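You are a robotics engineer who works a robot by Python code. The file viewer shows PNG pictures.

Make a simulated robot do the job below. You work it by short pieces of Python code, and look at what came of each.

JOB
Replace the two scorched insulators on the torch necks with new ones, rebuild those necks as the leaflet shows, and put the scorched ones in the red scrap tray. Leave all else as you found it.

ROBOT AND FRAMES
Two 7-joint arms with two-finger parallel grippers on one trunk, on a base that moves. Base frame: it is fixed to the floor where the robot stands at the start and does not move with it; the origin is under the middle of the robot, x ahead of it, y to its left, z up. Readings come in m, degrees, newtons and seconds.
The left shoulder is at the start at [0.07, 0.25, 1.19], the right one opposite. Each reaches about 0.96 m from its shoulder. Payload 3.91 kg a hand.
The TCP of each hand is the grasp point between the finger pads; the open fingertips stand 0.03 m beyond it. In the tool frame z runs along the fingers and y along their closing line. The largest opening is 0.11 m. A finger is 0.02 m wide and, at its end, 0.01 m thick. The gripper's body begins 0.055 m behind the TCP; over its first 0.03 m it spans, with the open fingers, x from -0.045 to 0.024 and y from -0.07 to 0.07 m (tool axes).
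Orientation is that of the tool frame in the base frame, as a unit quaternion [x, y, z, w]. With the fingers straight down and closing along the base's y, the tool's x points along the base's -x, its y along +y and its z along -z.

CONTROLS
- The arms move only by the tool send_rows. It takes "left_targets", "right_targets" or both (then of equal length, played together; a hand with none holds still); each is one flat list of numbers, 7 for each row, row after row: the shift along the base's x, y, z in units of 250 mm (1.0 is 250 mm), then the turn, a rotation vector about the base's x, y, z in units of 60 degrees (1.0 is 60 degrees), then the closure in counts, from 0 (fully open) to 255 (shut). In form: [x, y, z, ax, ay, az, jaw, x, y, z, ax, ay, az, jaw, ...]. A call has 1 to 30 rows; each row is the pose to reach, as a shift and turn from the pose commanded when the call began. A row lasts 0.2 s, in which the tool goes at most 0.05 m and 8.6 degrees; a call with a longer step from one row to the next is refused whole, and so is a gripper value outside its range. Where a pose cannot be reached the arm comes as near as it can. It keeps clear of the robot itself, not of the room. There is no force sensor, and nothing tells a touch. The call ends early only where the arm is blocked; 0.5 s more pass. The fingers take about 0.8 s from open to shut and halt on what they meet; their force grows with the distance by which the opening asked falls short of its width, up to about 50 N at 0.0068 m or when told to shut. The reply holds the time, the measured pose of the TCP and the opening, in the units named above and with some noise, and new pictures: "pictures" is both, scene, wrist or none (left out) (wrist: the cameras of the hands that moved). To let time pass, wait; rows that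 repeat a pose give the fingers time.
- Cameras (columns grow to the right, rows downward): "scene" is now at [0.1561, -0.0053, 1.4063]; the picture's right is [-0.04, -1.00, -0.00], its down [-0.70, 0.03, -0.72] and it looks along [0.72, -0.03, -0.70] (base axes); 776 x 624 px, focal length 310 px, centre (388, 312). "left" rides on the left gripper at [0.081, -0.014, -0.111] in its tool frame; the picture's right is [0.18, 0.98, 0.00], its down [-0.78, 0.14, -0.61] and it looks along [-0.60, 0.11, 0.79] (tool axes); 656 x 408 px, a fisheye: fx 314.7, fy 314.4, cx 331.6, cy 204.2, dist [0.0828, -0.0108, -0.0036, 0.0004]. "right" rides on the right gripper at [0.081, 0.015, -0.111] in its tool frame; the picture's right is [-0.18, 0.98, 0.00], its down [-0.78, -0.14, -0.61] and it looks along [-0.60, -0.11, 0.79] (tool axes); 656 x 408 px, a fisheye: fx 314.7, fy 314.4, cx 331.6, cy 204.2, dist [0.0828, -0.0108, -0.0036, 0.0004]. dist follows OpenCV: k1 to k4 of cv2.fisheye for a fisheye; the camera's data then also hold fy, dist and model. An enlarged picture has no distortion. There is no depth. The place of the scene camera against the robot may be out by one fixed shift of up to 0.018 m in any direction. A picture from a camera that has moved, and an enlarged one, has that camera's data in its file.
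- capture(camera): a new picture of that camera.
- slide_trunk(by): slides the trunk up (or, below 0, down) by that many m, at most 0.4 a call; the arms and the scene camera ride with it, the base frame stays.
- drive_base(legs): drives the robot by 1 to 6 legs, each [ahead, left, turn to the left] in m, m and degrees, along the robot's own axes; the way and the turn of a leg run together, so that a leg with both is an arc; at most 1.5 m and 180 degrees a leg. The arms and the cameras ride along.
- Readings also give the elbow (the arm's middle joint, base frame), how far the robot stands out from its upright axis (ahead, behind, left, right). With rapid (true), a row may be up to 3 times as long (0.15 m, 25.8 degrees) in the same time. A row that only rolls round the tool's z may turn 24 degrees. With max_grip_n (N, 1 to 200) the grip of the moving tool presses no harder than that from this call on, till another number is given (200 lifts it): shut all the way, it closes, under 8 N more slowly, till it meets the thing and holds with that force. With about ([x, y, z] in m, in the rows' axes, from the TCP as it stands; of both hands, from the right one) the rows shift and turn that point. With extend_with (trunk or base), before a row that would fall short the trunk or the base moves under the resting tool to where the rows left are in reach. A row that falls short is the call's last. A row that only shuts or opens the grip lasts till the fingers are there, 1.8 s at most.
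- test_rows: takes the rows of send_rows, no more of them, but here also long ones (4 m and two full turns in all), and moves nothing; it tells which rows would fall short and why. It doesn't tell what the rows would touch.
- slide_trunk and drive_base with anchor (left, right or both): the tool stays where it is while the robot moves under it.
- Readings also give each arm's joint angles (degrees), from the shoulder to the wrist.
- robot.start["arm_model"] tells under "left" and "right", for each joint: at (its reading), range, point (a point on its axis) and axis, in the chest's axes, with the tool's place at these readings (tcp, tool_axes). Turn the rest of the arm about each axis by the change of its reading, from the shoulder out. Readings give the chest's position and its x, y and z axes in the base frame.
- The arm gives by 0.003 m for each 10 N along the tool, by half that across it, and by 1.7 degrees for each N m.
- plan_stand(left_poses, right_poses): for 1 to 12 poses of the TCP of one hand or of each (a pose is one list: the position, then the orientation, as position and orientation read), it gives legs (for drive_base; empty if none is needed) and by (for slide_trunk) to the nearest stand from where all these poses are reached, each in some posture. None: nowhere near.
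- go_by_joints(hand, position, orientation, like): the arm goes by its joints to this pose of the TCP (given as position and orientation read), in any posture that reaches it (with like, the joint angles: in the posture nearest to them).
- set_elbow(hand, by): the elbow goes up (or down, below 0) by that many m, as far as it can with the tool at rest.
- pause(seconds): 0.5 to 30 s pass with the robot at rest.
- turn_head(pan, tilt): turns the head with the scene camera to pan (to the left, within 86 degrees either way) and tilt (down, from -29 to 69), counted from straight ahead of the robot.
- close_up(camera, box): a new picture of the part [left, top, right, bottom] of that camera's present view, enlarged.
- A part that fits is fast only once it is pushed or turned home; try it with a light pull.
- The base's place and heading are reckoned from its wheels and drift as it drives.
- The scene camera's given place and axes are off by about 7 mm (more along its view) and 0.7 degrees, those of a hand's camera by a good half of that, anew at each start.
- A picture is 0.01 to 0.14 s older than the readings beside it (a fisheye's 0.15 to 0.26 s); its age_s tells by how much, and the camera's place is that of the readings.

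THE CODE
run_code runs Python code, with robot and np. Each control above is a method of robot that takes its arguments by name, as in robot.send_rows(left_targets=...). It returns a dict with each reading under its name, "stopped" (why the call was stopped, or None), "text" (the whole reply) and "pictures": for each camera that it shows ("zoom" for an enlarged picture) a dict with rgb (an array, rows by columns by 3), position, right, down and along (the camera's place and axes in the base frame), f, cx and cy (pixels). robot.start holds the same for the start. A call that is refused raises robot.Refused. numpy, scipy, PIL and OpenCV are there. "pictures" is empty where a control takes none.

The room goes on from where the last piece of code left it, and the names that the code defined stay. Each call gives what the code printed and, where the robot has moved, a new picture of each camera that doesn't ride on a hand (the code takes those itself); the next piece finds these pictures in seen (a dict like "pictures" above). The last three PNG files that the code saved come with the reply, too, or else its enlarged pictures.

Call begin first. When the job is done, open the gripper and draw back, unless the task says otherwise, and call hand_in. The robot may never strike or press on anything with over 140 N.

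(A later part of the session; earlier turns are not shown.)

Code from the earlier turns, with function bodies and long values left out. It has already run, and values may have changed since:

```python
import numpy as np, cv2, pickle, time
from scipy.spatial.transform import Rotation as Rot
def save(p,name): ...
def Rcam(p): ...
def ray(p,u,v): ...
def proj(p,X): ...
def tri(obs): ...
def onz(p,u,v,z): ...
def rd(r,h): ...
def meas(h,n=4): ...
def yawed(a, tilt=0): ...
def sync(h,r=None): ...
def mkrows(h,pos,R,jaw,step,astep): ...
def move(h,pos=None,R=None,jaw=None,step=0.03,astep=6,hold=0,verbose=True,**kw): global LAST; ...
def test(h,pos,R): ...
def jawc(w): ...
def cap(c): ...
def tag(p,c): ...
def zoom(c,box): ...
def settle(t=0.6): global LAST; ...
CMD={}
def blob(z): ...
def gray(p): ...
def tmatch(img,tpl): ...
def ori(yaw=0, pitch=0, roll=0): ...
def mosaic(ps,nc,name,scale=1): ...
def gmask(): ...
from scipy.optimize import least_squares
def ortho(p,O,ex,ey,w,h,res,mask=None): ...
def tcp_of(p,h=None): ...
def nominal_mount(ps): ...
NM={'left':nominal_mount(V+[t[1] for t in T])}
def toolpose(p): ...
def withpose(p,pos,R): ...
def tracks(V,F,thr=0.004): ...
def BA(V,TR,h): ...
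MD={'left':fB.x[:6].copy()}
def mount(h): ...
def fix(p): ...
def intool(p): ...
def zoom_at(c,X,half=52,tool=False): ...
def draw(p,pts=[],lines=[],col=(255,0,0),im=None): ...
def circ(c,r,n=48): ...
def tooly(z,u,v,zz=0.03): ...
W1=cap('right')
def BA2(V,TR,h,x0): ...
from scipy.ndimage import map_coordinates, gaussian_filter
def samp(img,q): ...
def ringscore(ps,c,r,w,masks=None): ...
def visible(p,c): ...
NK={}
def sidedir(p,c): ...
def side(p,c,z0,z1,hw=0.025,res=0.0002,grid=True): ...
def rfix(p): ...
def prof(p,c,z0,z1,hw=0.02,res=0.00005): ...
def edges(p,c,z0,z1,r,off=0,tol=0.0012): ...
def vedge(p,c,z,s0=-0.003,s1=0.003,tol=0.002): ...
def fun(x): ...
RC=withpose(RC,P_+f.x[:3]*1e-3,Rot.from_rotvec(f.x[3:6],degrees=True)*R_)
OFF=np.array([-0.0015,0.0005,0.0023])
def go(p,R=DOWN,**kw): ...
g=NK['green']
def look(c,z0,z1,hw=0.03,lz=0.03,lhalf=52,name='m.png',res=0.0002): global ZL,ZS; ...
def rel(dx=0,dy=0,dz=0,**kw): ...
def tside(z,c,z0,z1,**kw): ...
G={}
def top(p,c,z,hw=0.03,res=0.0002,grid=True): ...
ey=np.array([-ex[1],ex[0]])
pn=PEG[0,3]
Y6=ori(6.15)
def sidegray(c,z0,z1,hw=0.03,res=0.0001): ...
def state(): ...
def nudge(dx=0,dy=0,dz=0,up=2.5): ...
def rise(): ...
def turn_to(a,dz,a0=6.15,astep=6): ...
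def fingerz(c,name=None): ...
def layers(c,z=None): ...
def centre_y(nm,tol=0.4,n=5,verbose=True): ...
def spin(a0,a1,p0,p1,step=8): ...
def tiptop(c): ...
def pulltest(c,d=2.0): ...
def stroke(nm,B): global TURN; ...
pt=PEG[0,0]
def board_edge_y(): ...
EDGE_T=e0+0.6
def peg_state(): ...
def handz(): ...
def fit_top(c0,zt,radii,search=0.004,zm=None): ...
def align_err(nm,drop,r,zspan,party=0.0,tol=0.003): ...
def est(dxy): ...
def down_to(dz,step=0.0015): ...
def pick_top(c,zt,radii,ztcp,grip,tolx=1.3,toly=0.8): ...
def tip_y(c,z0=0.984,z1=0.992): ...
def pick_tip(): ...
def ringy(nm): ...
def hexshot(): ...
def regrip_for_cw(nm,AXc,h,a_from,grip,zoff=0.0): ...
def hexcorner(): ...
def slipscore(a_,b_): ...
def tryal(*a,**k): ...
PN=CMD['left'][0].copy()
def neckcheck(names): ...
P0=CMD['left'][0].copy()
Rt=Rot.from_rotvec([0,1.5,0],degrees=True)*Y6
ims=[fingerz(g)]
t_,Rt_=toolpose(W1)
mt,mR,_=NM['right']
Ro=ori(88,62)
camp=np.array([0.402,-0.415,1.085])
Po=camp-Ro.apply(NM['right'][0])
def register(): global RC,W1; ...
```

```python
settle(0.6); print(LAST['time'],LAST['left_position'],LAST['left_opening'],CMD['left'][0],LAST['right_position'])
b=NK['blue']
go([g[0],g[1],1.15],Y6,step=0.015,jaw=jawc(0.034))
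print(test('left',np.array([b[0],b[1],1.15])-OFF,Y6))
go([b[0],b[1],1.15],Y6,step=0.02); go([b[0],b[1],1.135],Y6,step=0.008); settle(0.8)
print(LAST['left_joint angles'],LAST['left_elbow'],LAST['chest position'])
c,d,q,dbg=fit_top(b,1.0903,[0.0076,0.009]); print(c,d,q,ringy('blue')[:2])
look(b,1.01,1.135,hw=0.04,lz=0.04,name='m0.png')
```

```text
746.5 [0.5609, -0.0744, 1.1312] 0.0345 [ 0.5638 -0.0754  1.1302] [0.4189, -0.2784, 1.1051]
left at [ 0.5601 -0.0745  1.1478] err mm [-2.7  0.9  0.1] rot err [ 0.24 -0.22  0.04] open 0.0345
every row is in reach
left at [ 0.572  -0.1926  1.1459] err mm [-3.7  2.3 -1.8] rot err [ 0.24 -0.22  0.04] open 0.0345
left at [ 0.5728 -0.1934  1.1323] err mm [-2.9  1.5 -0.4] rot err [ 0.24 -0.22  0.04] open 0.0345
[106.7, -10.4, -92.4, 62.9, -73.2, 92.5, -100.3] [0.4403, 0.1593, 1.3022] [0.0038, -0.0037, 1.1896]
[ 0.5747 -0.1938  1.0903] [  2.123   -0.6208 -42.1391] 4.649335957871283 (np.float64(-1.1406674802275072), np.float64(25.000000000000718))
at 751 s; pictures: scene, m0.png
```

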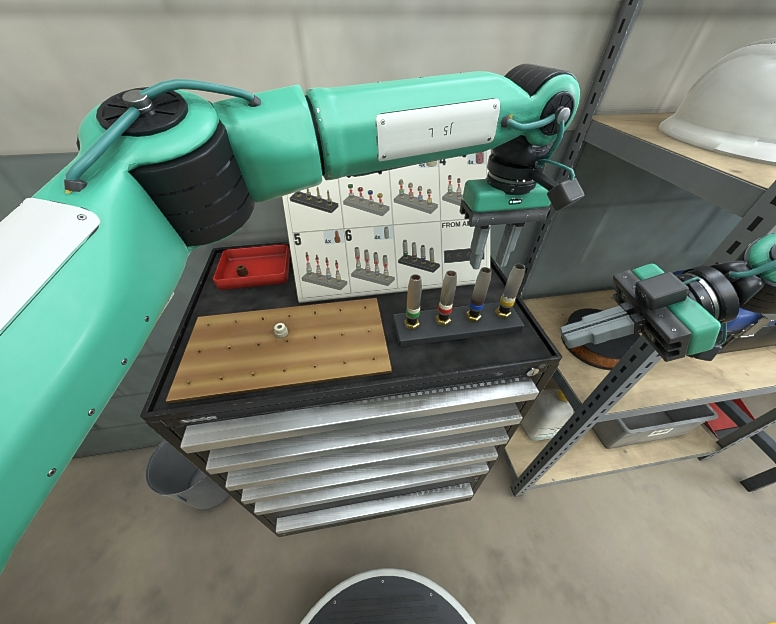

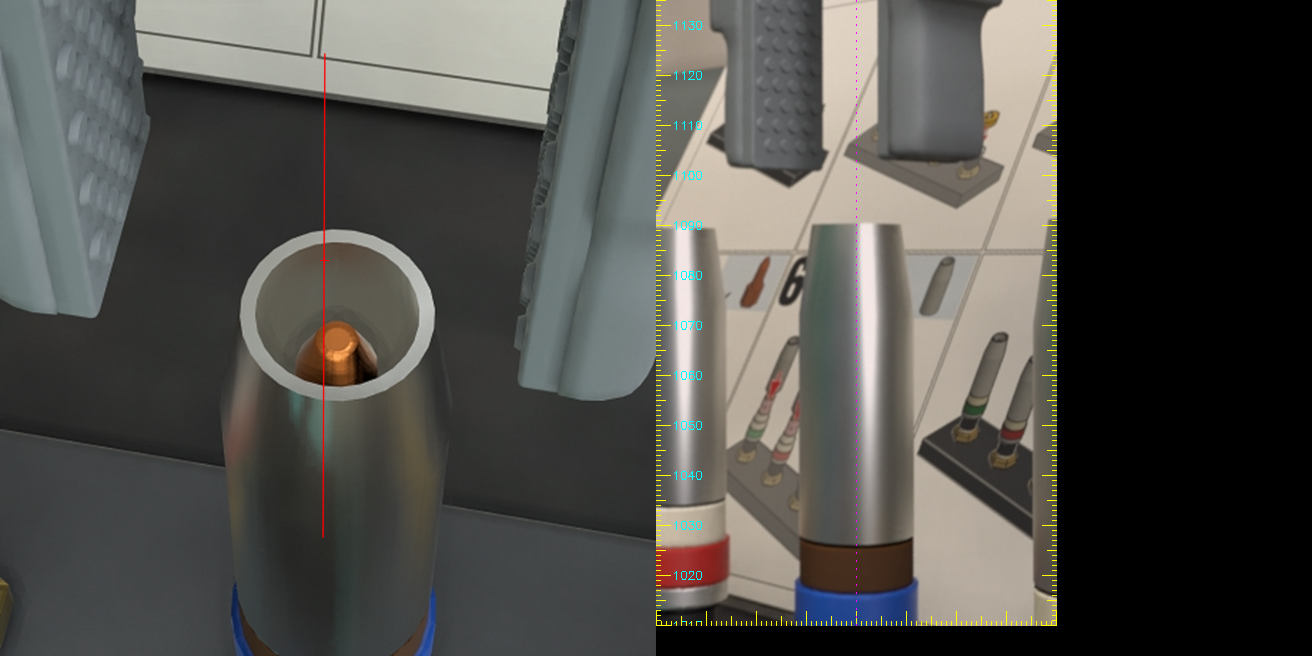

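```python
rel(1.8,-0.8,8,step=0.004); p=CMD['left'][0].copy(); a0=6.15; ims=[]
for a1 in (45,100,180,261,170,80,-10,-39,6.15):
    t=test('left',p,ori(a1))
    if 'every row' not in t: print(a1,t); break
    spin(a0,a1,p,p); a0=a1; settle(0.5)
    print(a1,np.round((toolpose(cap('left'))[0]-p)*1000,1),LAST['left_joint angles'],LAST['left_elbow'],LAST['chest position'],LAST['right_position'])
    if a1 in (45,261): ims.append(robot.capture(camera='scene')['pictures']['scene']['rgb'][0:420,300:776])
mosaic(ims,2,'m.png')
```

```text
left at [ 0.5759 -0.194   1.1419] err mm [-1.6  1.7  1.2] rot err [ 0.24 -0.22  0.04] open 0.0345
45 [-2.2  0.7  1.4] [108.8, -11.2, -94.2, 60.9, -70.2, 92.2, -63.4] [0.4379, 0.1553, 1.3139] [0.0038, -0.0037, 1.1896] [0.4181, -0.2795, 1.1054]
100 [-1.3  1.4  0.7] [112.0, -11.6, -99.1, 60.8, -64.9, 89.2, -9.5] [0.4303, 0.1484, 1.3296] [0.0034, -0.0023, 1.1886] [0.4181, -0.2796, 1.1054]
180 [-2.3  0.3  2.2] [117.3, -12.8, -107.7, 60.8, -55.1, 84.1, 67.5] [0.416, 0.1442, 1.3638] [0.0042, -0.0023, 1.1907] [0.4181, -0.2795, 1.1054]
261 [-0.3  0.6  2.3] [123.2, -15.3, -117.8, 60.5, -42.9, 78.9, 143.7] [0.3943, 0.1255, 1.3901] [0.0041, -0.0024, 1.1907] [0.4181, -0.2795, 1.1054]
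170 [-2.2  1.   1.3] [116.3, -12.6, -105.9, 60.7, -57.0, 85.4, 58.3] [0.4208, 0.1429, 1.3568] [0.0042, -0.0029, 1.1893] [0.4182, -0.2795, 1.1054]
80 [-1.   0.4  1.4] [110.2, -11.5, -96.6, 60.7, -67.7, 90.7, -28.7] [0.4344, 0.1516, 1.3251] [0.0047, -0.0019, 1.1922] [0.4181, -0.2795, 1.1054]
-10 [-1.9  1.7  1.8] [106.6, -10.8, -90.4, 61.3, -74.2, 94.5, -117.4] [0.4432, 0.1538, 1.2994] [0.0041, -0.0036, 1.1889] [0.4181, -0.2795, 1.1054]
-39 [-1.9  2.1  2.2] [105.2, -10.8, -88.4, 61.2, -76.1, 95.6, -146.1] [0.4481, 0.1565, 1.2889] [0.0041, -0.0035, 1.1889] [0.4181, -0.2795, 1.1054]
6.15 [-1.9  1.2  1.8] [107.0, -11.0, -91.4, 61.2, -73.4, 93.9, -101.1] [0.4402, 0.1545, 1.3035] [0.0047, -0.0032, 1.1917] [0.4181, -0.2795, 1.1054]
at 776 s; pictures: scene, m.png
```

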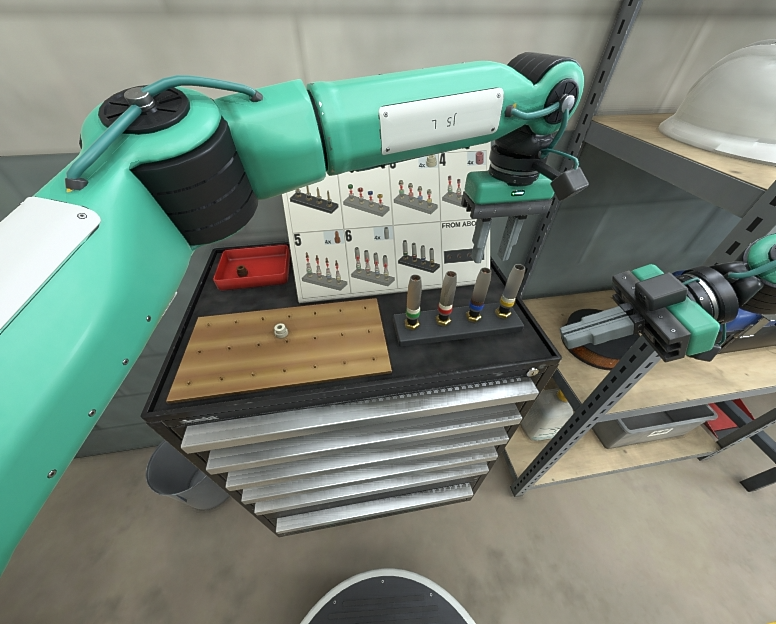

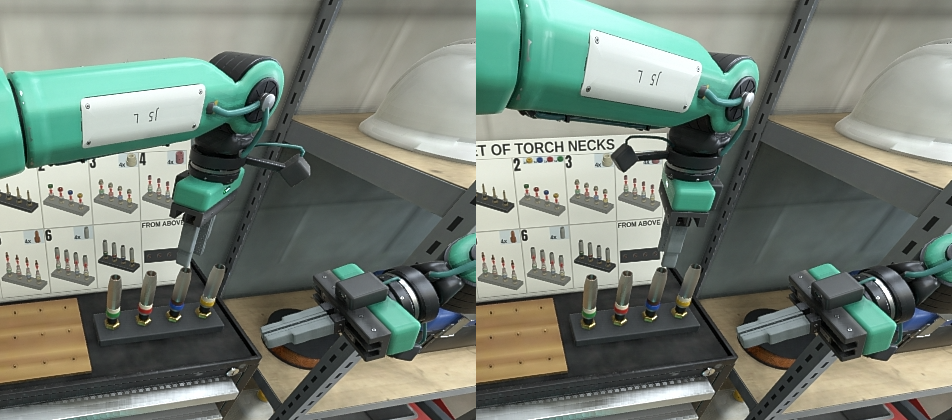

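```python
AXb=np.array([0.5762,-0.1953]); OZB=0.0016
move('left',np.r_[AXb,1.105-OZB],Y6,step=0.008); move('left',np.r_[AXb,1.082-OZB],Y6,step=0.006); settle(0.6)
centre_y('blue',tol=0.4)
c,d,q,dbg=fit_top(b,1.0903,[0.0076,0.009]); print(c,d,q); assert q>1.8 and abs(d[0])<2
move('left',jaw=255,hold=4,max_grip_n=35); settle(0.6)
G['b_noz']=(CMD['left'][0].copy(),toolpose(cap('left'))[0]); print(G['b_noz'])
rel(0,0,10,step=0.0012); settle(0.5)
look(b,1.0,1.11,hw=0.03,lz=0.05,lhalf=60,name='m0.png',res=0.00017); print(toolpose(ZL)[0])
```

```text
left at [ 0.574  -0.1944  1.1052] err mm [-2.2  0.9  1.8] rot err [0.23 0.01 0.04] open 0.0345
left at [ 0.5759 -0.1946  1.0829] err mm [-0.3  0.7  2.5] rot err [0.23 0.01 0.04] open 0.0345
dy 0.73 w 24.65 [ 0.5761 -0.1944  1.0822]
dy 0.64 w 25.15 [ 0.5741 -0.1946  1.0803]
dy -0.14 w 25.05 [ 0.5739 -0.1946  1.0824]
[ 0.5748 -0.1943  1.0903] [0.9166 0.3325 7.8536] 2.9417714826577677
left at [ 0.5746 -0.1946  1.0824] err mm [-1.5 -0.1  2. ] rot err [-0.01  0.11  0.04] open 0.0227
(array([ 0.5761, -0.1945,  1.0804]), array([ 0.5746, -0.1949,  1.082 ]))
left at [ 0.5751 -0.1946  1.0886] err mm [-1.  -0.1 -1.8] rot err [-0.02  0.34  0.16] open 0.0227
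[ 0.5747 -0.1938  1.0886]
at 787 s; pictures: scene, m0.png
```

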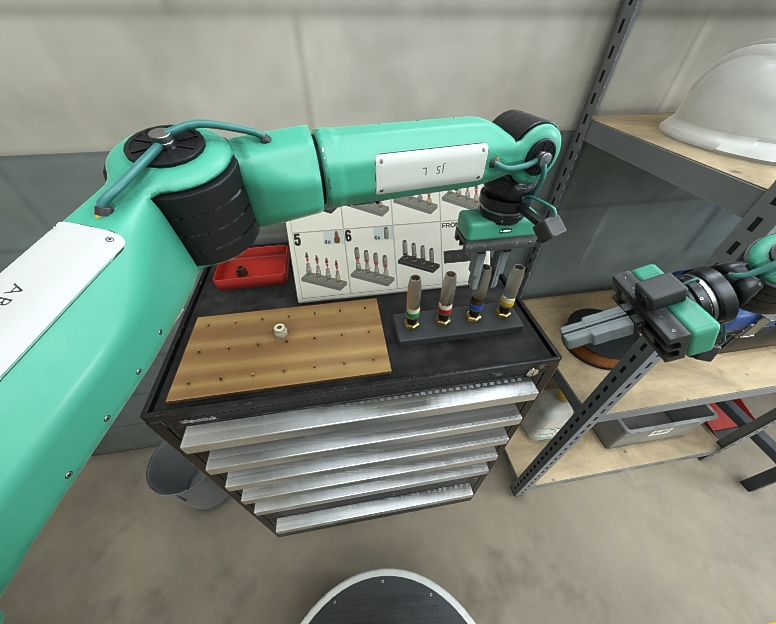

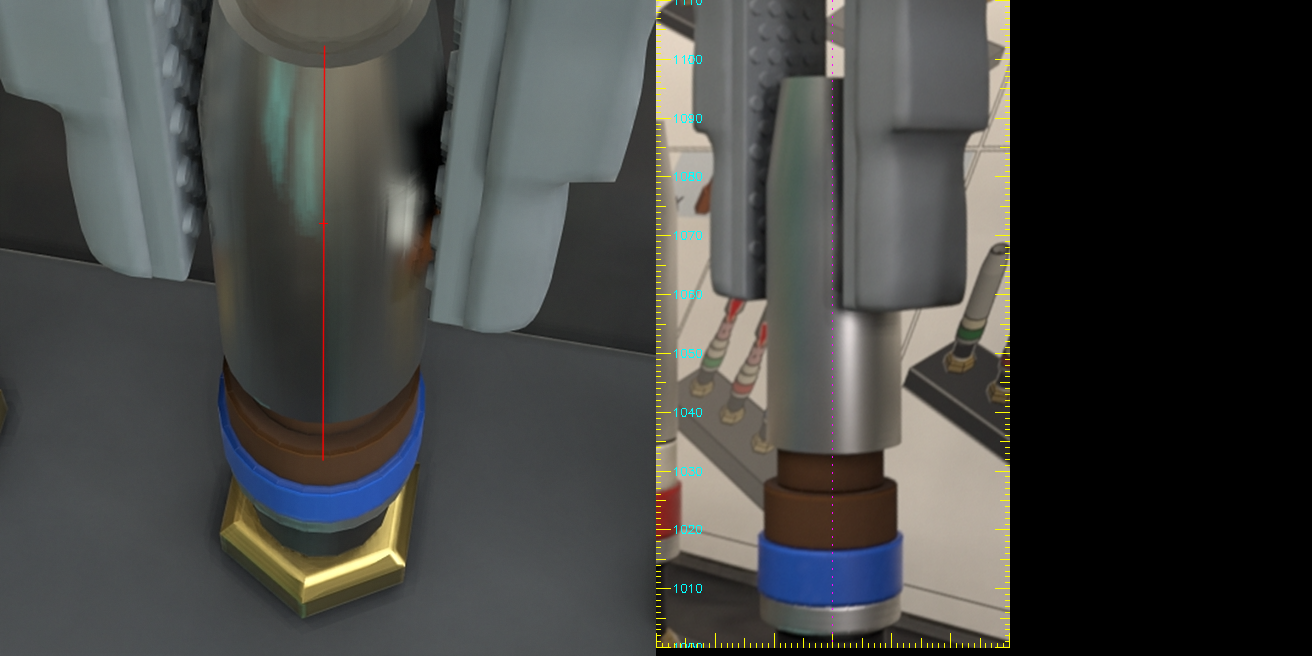

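```python
rel(0,0,16,step=0.002); rel(0,0,30,step=0.004); rel(0,0,18,step=0.005); settle(0.6)
look(b,1.0,1.125,hw=0.03,lz=0.09,lhalf=60,name='m0.png')
p=rfix(ZS); DN=toolpose(ZL)[0][2]-vedge(p,b,1.0995,-0.004,0.004,tol=0.004); print('drop',DN)
REF_B=(layers(b)[0],[round(tiptop(b)[0],2) for i in range(3)]); print(REF_B)
IB0=sidegray(b,1.0,1.10)
assert 0.052<DN<0.057
go([b[0],b[1],1.18],Y6,step=0.012); go([0.52,0.05,1.18],Y6,step=0.025); go([pn[0]+0.001,pn[1],1.14],Y6,step=0.025); go([pn[0]+0.001,pn[1],0.9682+DN+0.013],Y6,step=0.012); settle(0.8)
look(pn,0.955,1.035,hw=0.03,lz=0.06,lhalf=60,name='m1.png',res=0.00015); print(toolpose(ZL)[0])
```

```text
left at [ 0.5742 -0.1933  1.1078] err mm [-1.9  1.2  1.4] rot err [-0.11 -0.12  0.16] open 0.0227
left at [ 0.5731 -0.1931  1.1382] err mm [-3.   1.4  1.8] rot err [-0.11 -0.12  0.16] open 0.0227
left at [ 0.5737 -0.1933  1.1563] err mm [-2.4  1.2  1.9] rot err [-0.11 -0.01  0.16] open 0.0227
drop 0.054420455373740406
({'collar_bot': 1001.9, 'ring_bot': 1006.65, 'ring_top': 1016.25, 'flange_top': 1026.0, 'ins_top': 1035.65, 'dif_top': 1053.8, 'tip_top': 1085.2}, [np.float64(0.25), np.float64(0.25), np.float64(0.25)])
left at [ 0.5732 -0.1943  1.1808] err mm [-2.5  0.6  3.1] rot err [-0.11 -0.01  0.16] open 0.0227
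left at [0.5226 0.0482 1.1808] err mm [ 1.1 -1.3  3.1] rot err [0.   0.   0.16] open 0.0227
left at [0.4768 0.1454 1.1383] err mm [-2.5 -0.1  0.6] rot err [0.   0.   0.16] open 0.0227
left at [0.4778 0.1476 1.0325] err mm [-1.5  2.1 -0.8] rot err [-0.11 -0.01  0.16] open 0.0227
[0.4775 0.148  1.0326]
at 801 s; pictures: scene, m0.png, m1.png
```

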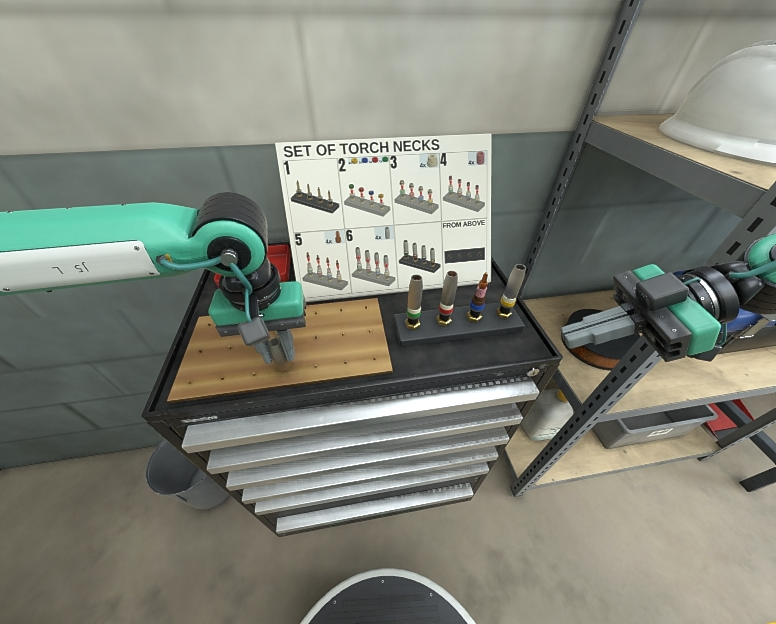

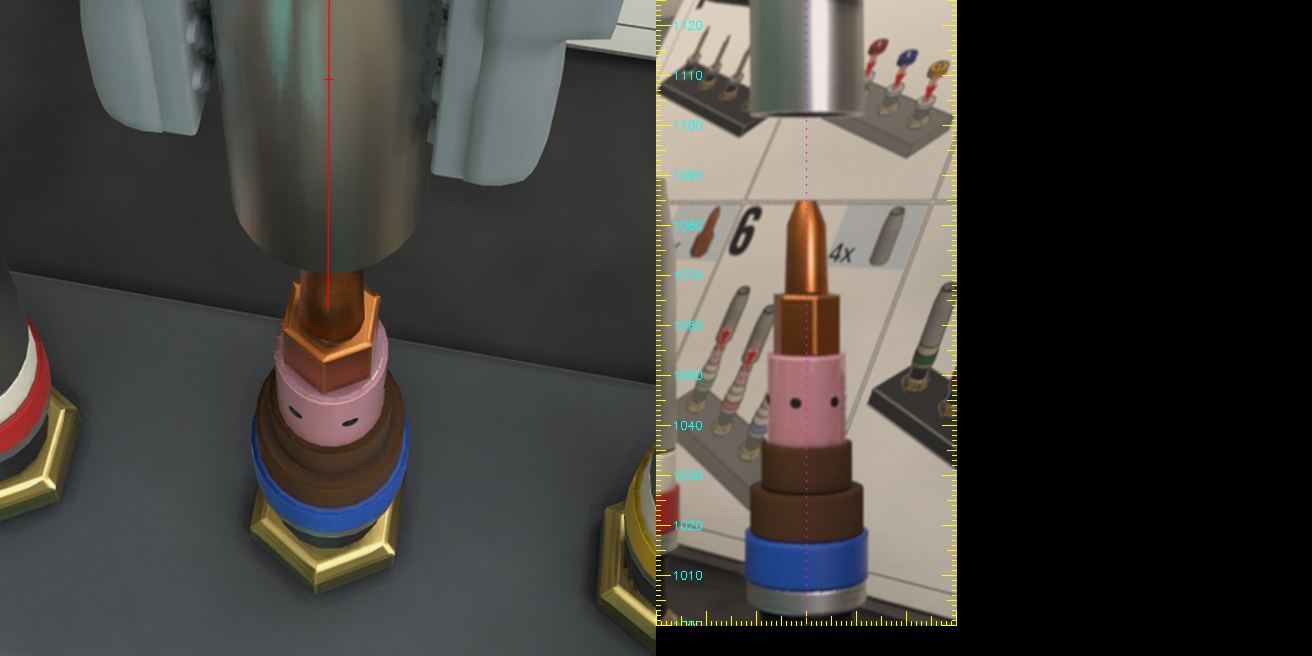

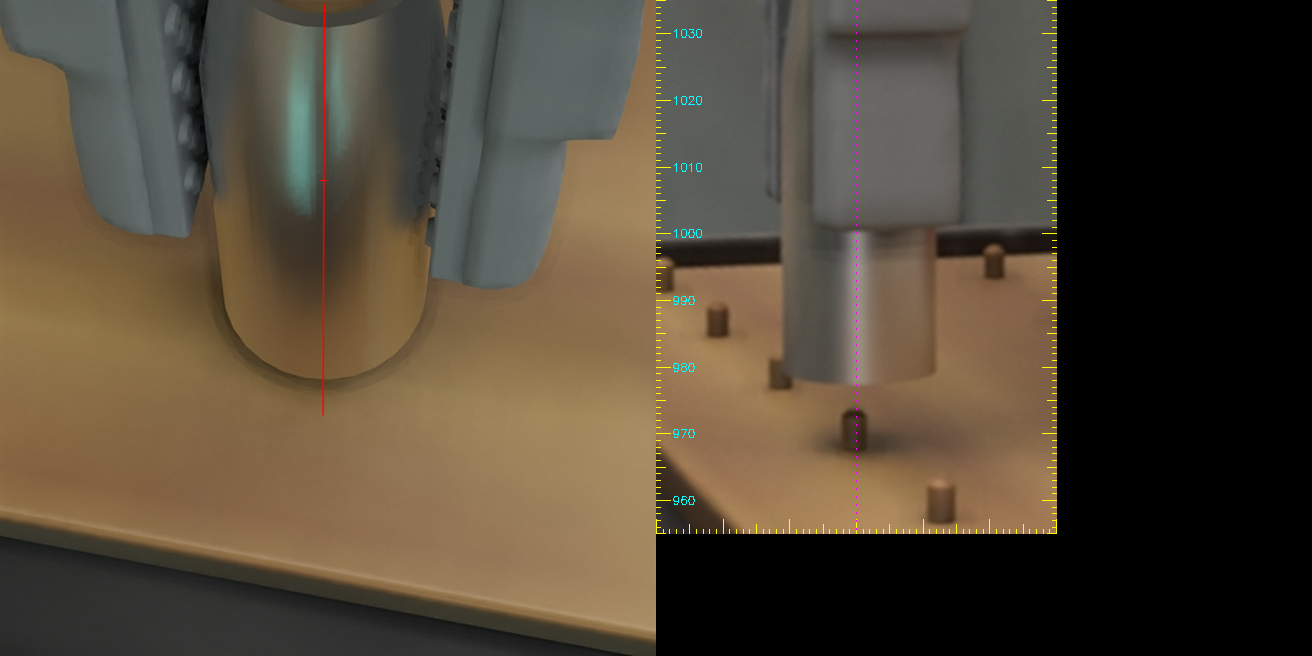

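```python
rel(-0.5,-1.2,-9.5,step=0.003); rel(0,0,-3,step=0.001); settle(0.6)
look(pn,0.955,1.035,hw=0.03,lz=0.06,lhalf=60,name='m0.png',res=0.00015); t=toolpose(ZL)[0]; print(t,t[2]-DN)
zf=vedge(rfix(ZS),pn,0.9662,-0.003,0.003,tol=0.003); print('front bottom edge',zf)
```

```text
left at [0.4761 0.1452 1.0258] err mm [-2.7  0.9  2. ] rot err [-0.11 -0.01  0.16] open 0.0227
left at [0.476  0.1466 1.0216] err mm [-2.8  2.3  0.8] rot err [-0.11 -0.01  0.16] open 0.0227
[0.4763 0.1462 1.0222] 0.9677629086894761
front bottom edge 0.9658999999999995
at 804 s; pictures: scene, m0.png
```

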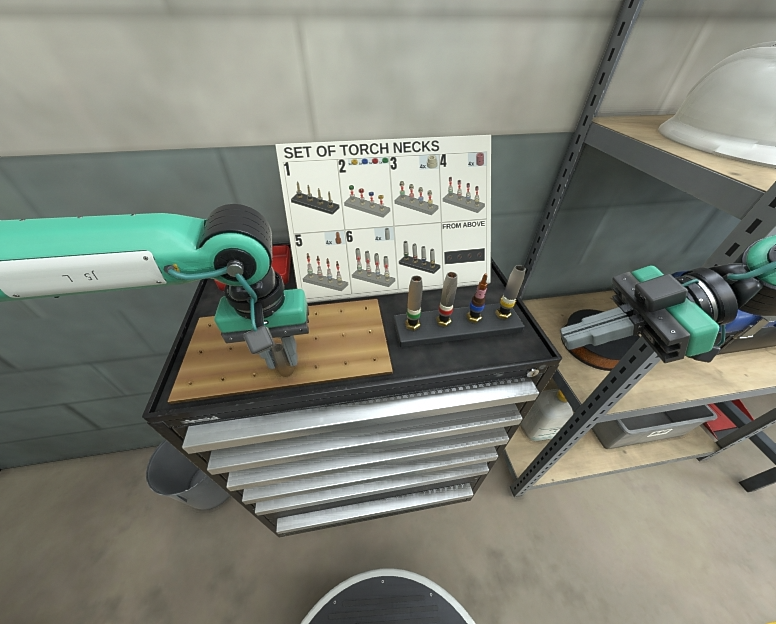

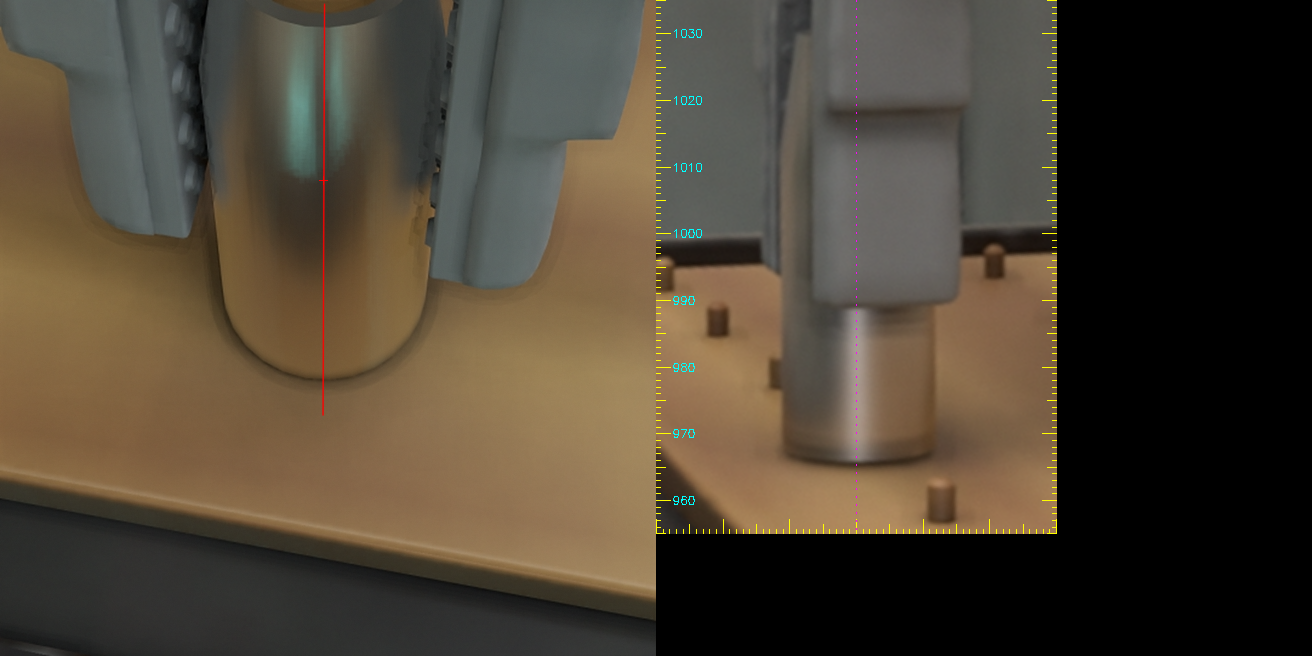

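```python
move('left',jaw=jawc(0.036),hold=4); settle(0.5); rel(0,0,55,step=0.008)
go([0.50,0.10,1.15],Y6,step=0.025,jaw=jawc(0.023)); move('left',np.r_[AXb,1.15],Y6,step=0.025); move('left',np.r_[AXb,1.105-OZB],Y6,step=0.008); settle(0.6)
c,d,q,dbg=fit_top(b,1.0852,[0.0021],search=0.003); print(c,d,q,ringy('blue')[:2]); assert q>1.8 and np.linalg.norm(d[:2])<2.5
move('left',np.r_[AXb,1.0875-OZB],Y6,step=0.004); settle(0.6); centre_y('blue',tol=0.4)
look(b,1.0,1.10,hw=0.03,lz=0.04,lhalf=52,name='m0.png',res=0.00016); t=toolpose(ZL)[0]; print(t); assert t[2]>1.0856
move('left',jaw=255,hold=4,max_grip_n=200); settle(0.5); ims=[hexshot()]
p=CMD['left'][0].copy(); B=np.r_[AXb,p[2]]
move('left',B+[0,0,0.0004],ori(46),astep=3); settle(0.5); ims.append(hexshot()); print('h',tiptop(b)[0])
mosaic(ims,4,'m.png')
```

```text
left at [0.4777 0.1463 1.0229] err mm [-1.1  2.   2.1] rot err [0.   0.   0.16] open 0.0363
left at [0.4772 0.1449 1.0786] err mm [-1.6  0.6  2.8] rot err [0.   0.   0.16] open 0.0363
left at [0.4981 0.0984 1.147 ] err mm [-3.4 -1.1 -0.7] rot err [0.11 0.12 0.15] open 0.0228
left at [ 0.5729 -0.1952  1.1523] err mm [-3.3  0.1  2.3] rot err [0.11 0.12 0.15] open 0.0228
left at [ 0.5752 -0.1947  1.1044] err mm [-1.   0.6  1. ] rot err [0.   0.   0.15] open 0.0228
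[ 0.5742 -0.1939  1.0852] [ -1.1692   0.7053 -19.2027] 3.5571361984546632 (np.float64(0.8096212669629593), np.float64(25.05000000000072))
left at [ 0.5751 -0.1955  1.0871] err mm [-1.1 -0.2  1.2] rot err [0.   0.   0.15] open 0.0228
dy 1.33 w 25.05 [ 0.5752 -0.1953  1.0872]
dy 0.45 w 25.05 [ 0.5749 -0.1949  1.0885]
dy -0.42 w 25.35 [ 0.5739 -0.1938  1.0871]
dy -0.14 w 25.1 [ 0.575  -0.1933  1.0867]
[ 0.575  -0.1933  1.0867]
left at [ 0.5752 -0.1937  1.0871] err mm [-0.9  0.8  1.2] rot err [-0.01  0.11  0.15] open 0.0126
left at [ 0.5749 -0.1924  1.0873] err mm [-1.3  2.9  1. ] rot err [ 0.09 -0.21 -0.2 ] open 0.0126
h 0.5000000000047891
at 826 s; pictures: scene, m0.png, m.png
```

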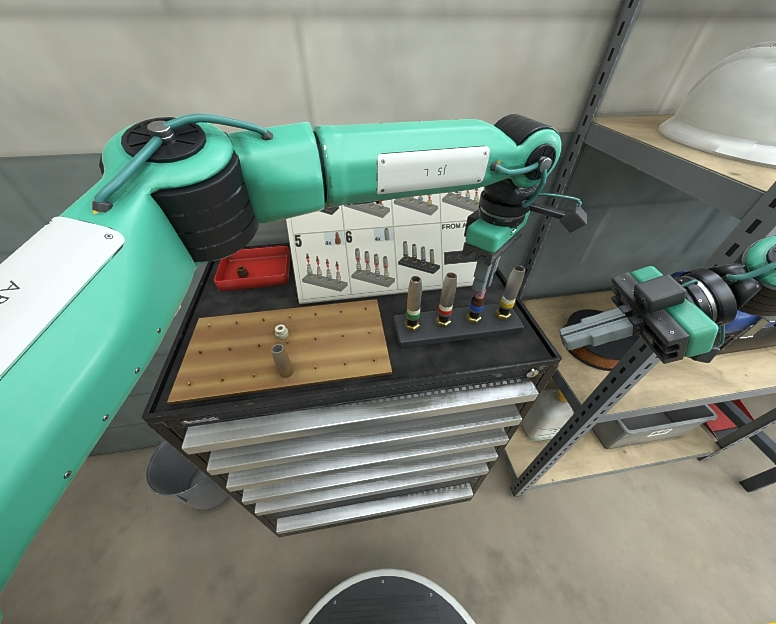

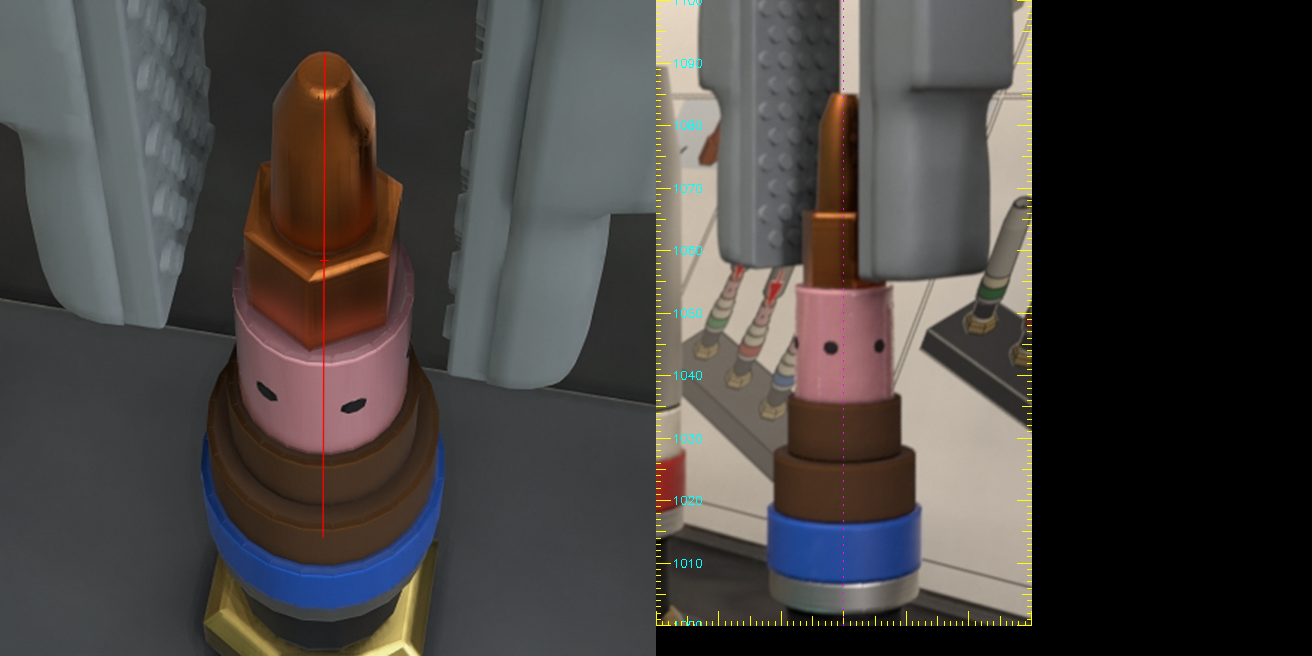

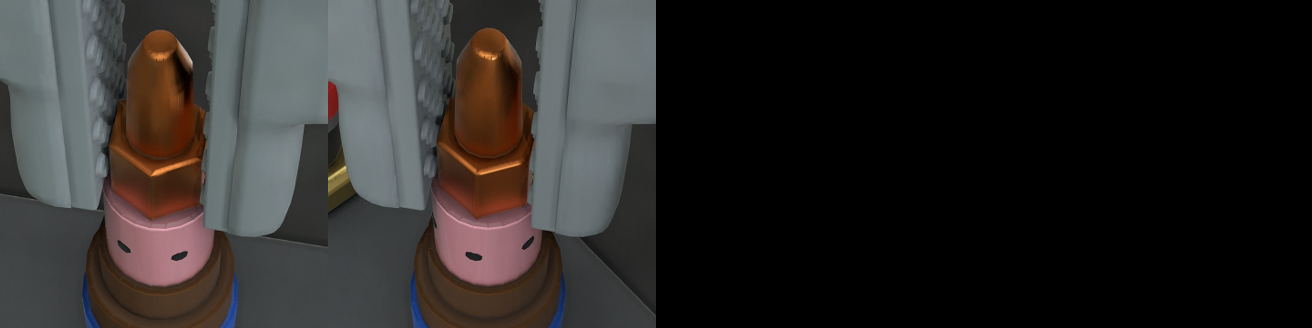

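```python
AXb=np.array([0.5758,-0.1947]); A0,A1=-54,246; ZB=B[2]
print(test('left',CMD['left'][0],ori(140)))
spin(46,A1,CMD['left'][0].copy(),np.r_[AXb,ZB+0.0015]); settle(0.5); TURN=240
def stroke_b(B):
    global TURN
    move('left',B+[0,0,0.0005],verbose=False); move('left',jaw=jawc(0.023),hold=3,verbose=False)
    spin(A1,A0,CMD['left'][0].copy(),B); settle(0.5)
    centre_y('blue',tol=0.5,verbose=False); move('left',jaw=255,hold=4,verbose=False); settle(0.5)
    spin(A0,A1,CMD['left'][0].copy(),B+[0,0,0.0018]); TURN+=300; settle(0.5)
ims=[]; h=tiptop(b)[0]; print(TURN,h,LAST['left_joint angles']); ims.append(fingerz(b))
for k in range(3):
    stroke_b(np.r_[AXb,ZB+0.0003+h*1e-3])
    free,h=pulltest(b); ims.append(fingerz(b)); print(TURN,free,LAST['left_position'],LAST['left_opening'])
    if free or h>TURN/360*0.8+1.0: break
mosaic(ims,4,'m.png')
```

```text
every row is in reach
240 0.7500000000053149 [115.5, -13.1, -113.2, 64.7, -54.1, 76.9, 134.5]
tip up by 1.3 with pull 1.25
540 False [0.5735, -0.1945, 1.0906] 0.0118
tip up by 2.1 with pull 2.15
840 False [0.5745, -0.1934, 1.0888] 0.0124
tip up by 2.65 with pull 2.8
1140 False [0.5734, -0.1944, 1.0908] 0.012
at 911 s; pictures: scene, m.png
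```

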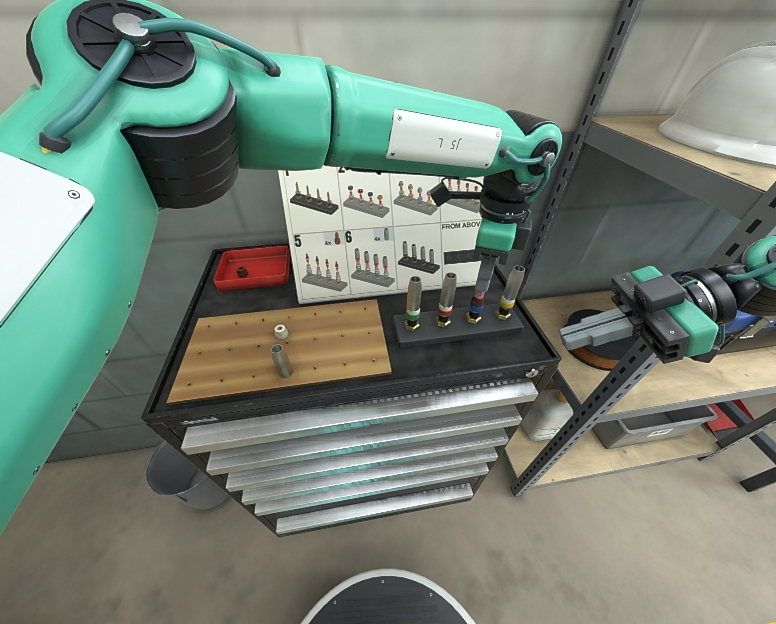

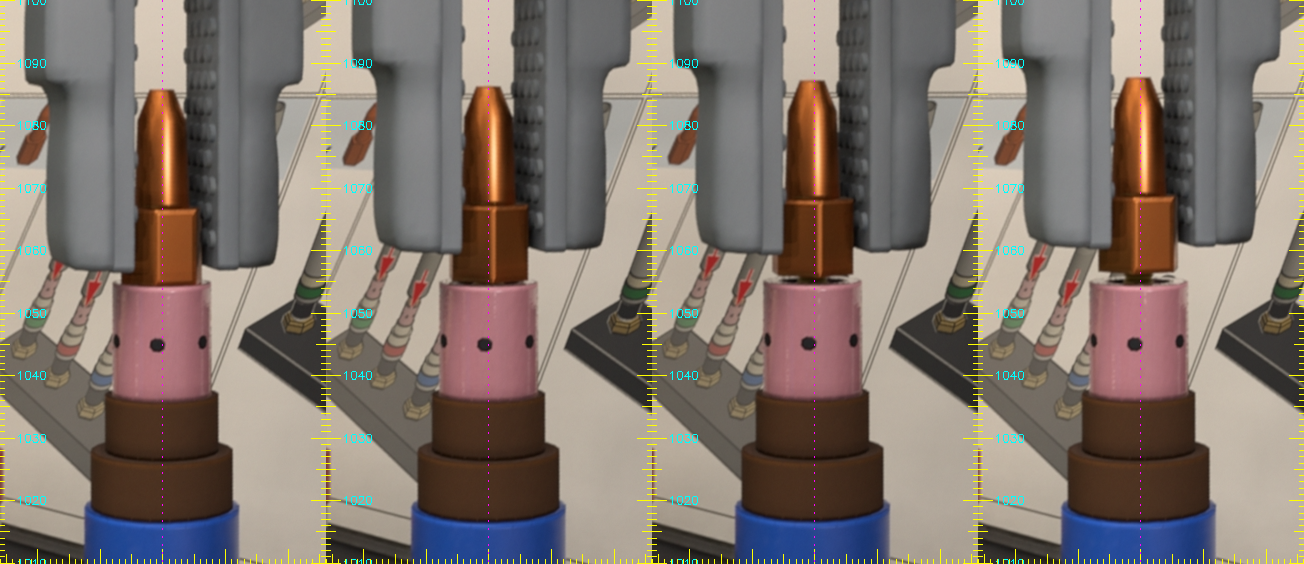

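```python
ims=[]
for k in range(2):
    stroke_b(np.r_[AXb,ZB+0.0003+h*1e-3])
    free,h=pulltest(b); ims.append(fingerz(b)); print(TURN,free,LAST['left_position'],LAST['left_opening'])
    if free or h>TURN/360*0.8+1.0: break
mosaic(ims,4,'m.png'); save(hexcorner().copy(),'z0.png')
```

```text
tip up by 3.3 with pull 3.35
1440 False [0.5746, -0.1943, 1.092] 0.0118
tip up by 5.05 with pull 6.9
1740 True [0.5734, -0.1932, 1.0961] 0.0125
at 965 s; pictures: scene, m.png, z0.png
```

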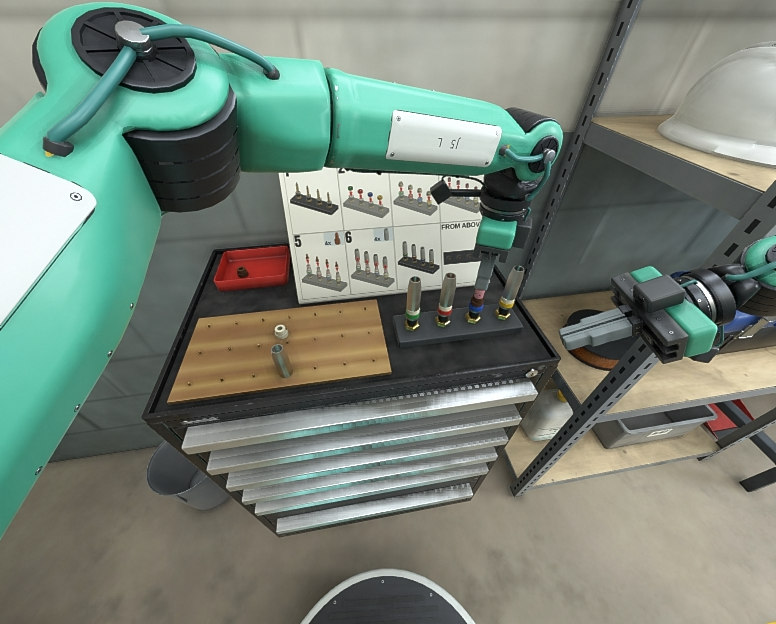

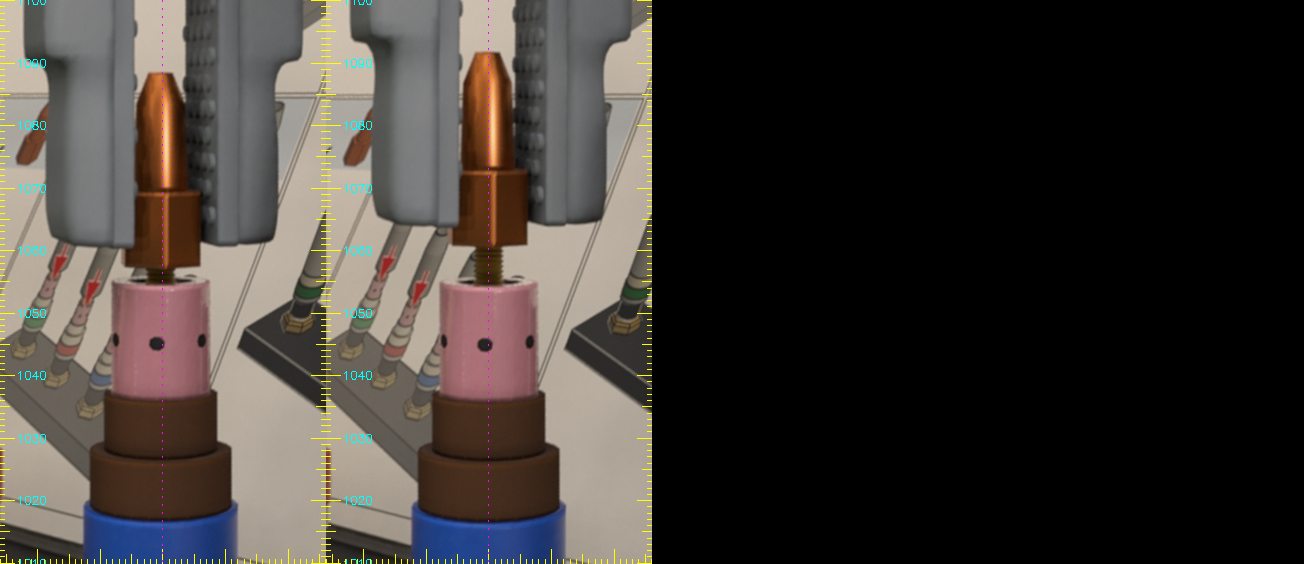

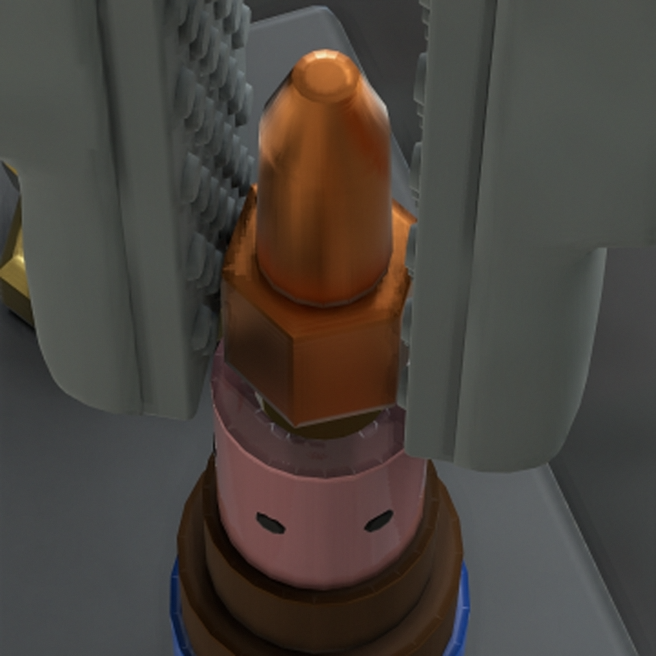

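```python
rel(0,0,12,step=0.0015); rel(0,0,25,step=0.005)
p=CMD['left'][0].copy(); spin(A1,6.15,p,p); settle(0.8)
look(b,1.05,1.13,hw=0.03,lz=0.04,lhalf=52,name='m0.png',res=0.000125); t=toolpose(ZL)[0]; print(t)
go([b[0],b[1],1.15],Y6,step=0.01); go([0.52,-0.05,1.15],Y6,step=0.025); go([pt[0],pt[1]-0.0008,1.13],Y6,step=0.02); go([pt[0],pt[1]-0.0008,1.025],Y6,step=0.012); settle(0.8)
look(pt,0.96,1.02,hw=0.02,lz=0.04,lhalf=52,name='m1.png',res=0.0001); print(toolpose(ZL)[0],'y err',EDGE_T-board_edge_y())
```

```text
left at [ 0.5744 -0.1945  1.107 ] err mm [-1.4  0.2  1.6] rot err [ 0.23  0.28 -0.08] open 0.0125
left at [ 0.5745 -0.194   1.1328] err mm [-1.3  0.7  2.4] rot err [ 0.13  0.22 -0.08] open 0.0125
[ 0.5734 -0.1937  1.1311]
left at [ 0.5734 -0.1939  1.1498] err mm [-2.3  1.   2.1] rot err [0.11 0.01 0.15] open 0.0125
left at [ 0.5205 -0.0507  1.1484] err mm [-1.  -0.2  0.7] rot err [0.   0.   0.15] open 0.0125
left at [0.4921 0.0011 1.1292] err mm [-1.8  3.2  1.5] rot err [ 0.01 -0.11  0.04] open 0.0125
left at [0.4917 0.0006 1.0247] err mm [-2.2  2.7  2. ] rot err [ 0.01 -0.11  0.04] open 0.0125
[0.4917 0.0003 1.0247] y err 2.2468797261592464
at 982 s; pictures: scene, m0.png, m1.png
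```

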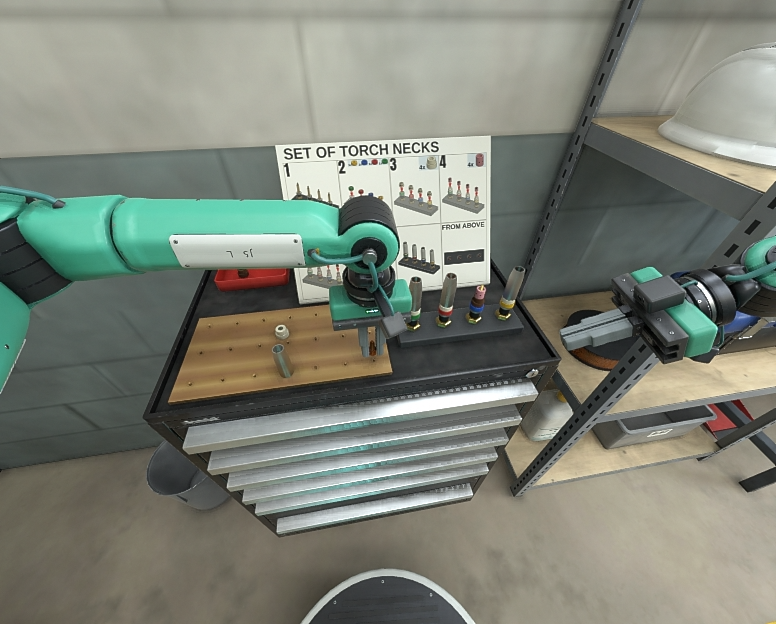

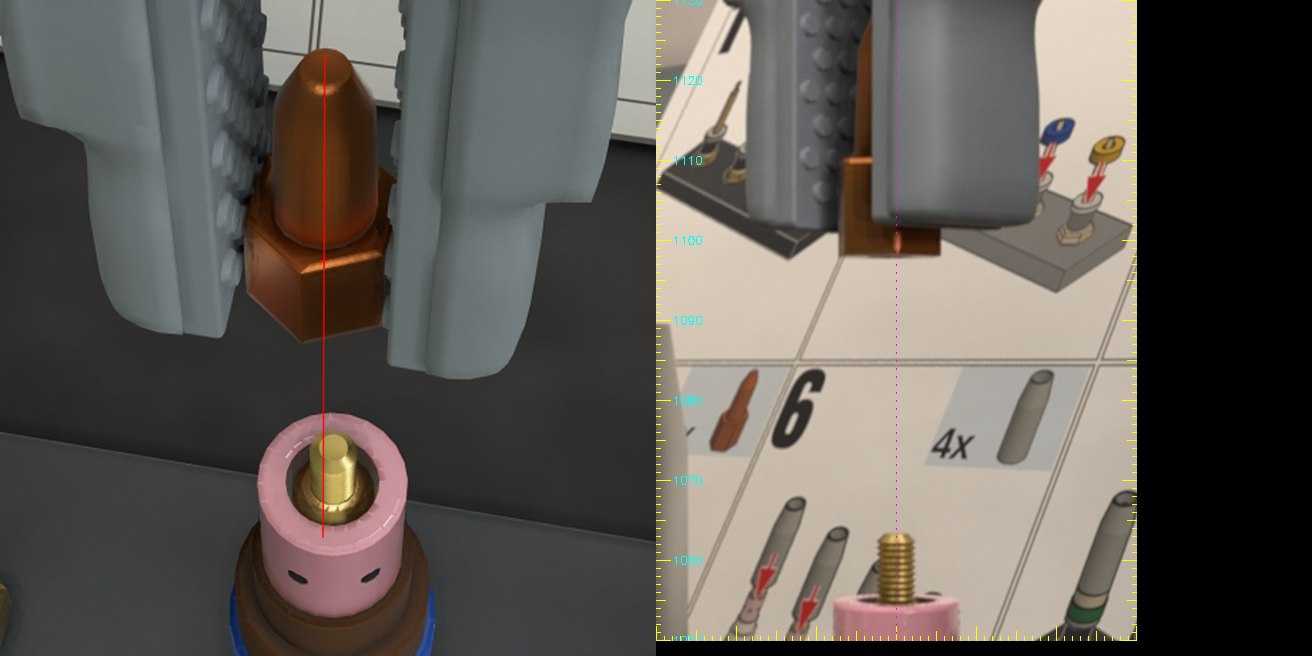

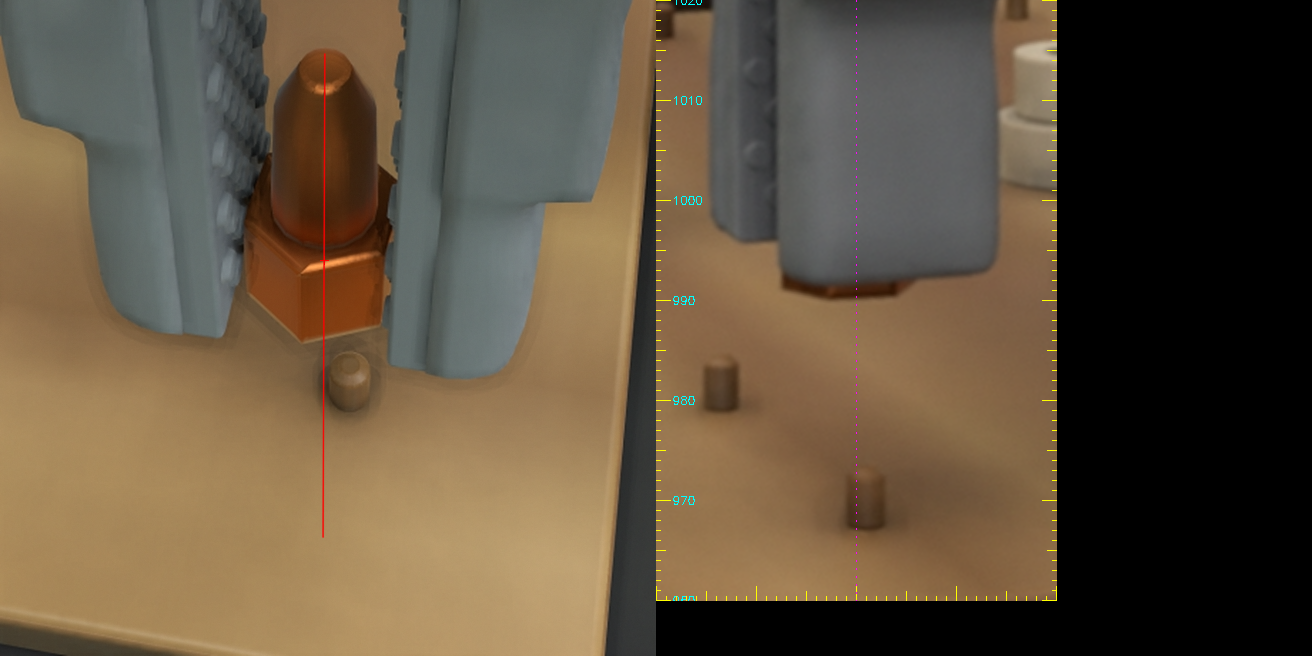

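```python
move('left',jaw=255,hold=2,max_grip_n=12,verbose=False)
rel(1.1,-1.9,-8,step=0.003); settle(0.5)
def peg_err():
    z=zoom_at('right',[pt[0],pt[1],0.98],half=52); p=rfix(z); t=toolpose(cap('left'))[0]
    pg=edges(p,pt,0.9685,0.9715,0.00195,0.0009,tol=0.001).mean()
    s,I=prof(p,pt,t[2]-0.026,t[2]-0.018,hw=0.02); gq=np.median(np.linalg.norm(gaussian_filter(I,[0,2,0],order=[0,1,0]),axis=2),0)
    m=abs(s-0.0155)<0.0035; fr=s[m][gq[m].argmax()]
    ds=(pg-fr)*1000+14.9; ye=EDGE_T-board_edge_y()
    dxy=np.linalg.solve(np.array([sidedir(p,pt)[:2],ey]),[ds,-ye]); print('peg',round(pg*1000,2),'finger',round(fr*1000,2),'ds',round(ds,2),'ye',round(ye,2),'dxy',np.round(dxy,2),'bottom',round(t[2]*1000-33.2,1))
    return dxy
EST=[]; est(peg_err())
down_to(4); settle(0.5); est(peg_err())
down_to(4); settle(0.5); dxy=peg_err(); est(dxy)
look(pt,0.96,1.02,hw=0.02,lz=0.04,lhalf=52,name='m1.png',res=0.0001)
```

```text
left at [ 0.4918 -0.0016  1.0159] err mm [-3.2  2.4  1.2] rot err [0.23 0.01 0.04] open 0.0134
peg 0.87 finger 16.35 ds -0.58 ye -0.68 dxy [-0.45  0.64] bottom 983.0
left at [ 0.4922 -0.0008  1.0123] err mm [-2.4  2.6  1.6] rot err [ 0.12 -0.11  0.04] open 0.0134
peg 0.85 finger 15.3 ds 0.45 ye 0.64 dxy [ 0.33 -0.61] bottom 979.2
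left at [ 0.4915 -0.0021  1.0084] err mm [-3.2  1.6  1.7] rot err [ 0.23  0.01 -0.08] open 0.0134
peg 0.82 finger 15.3 ds 0.42 ye -0.46 dxy [0.55 0.52] bottom 975.2
at 987 s; pictures: scene, m1.png
```

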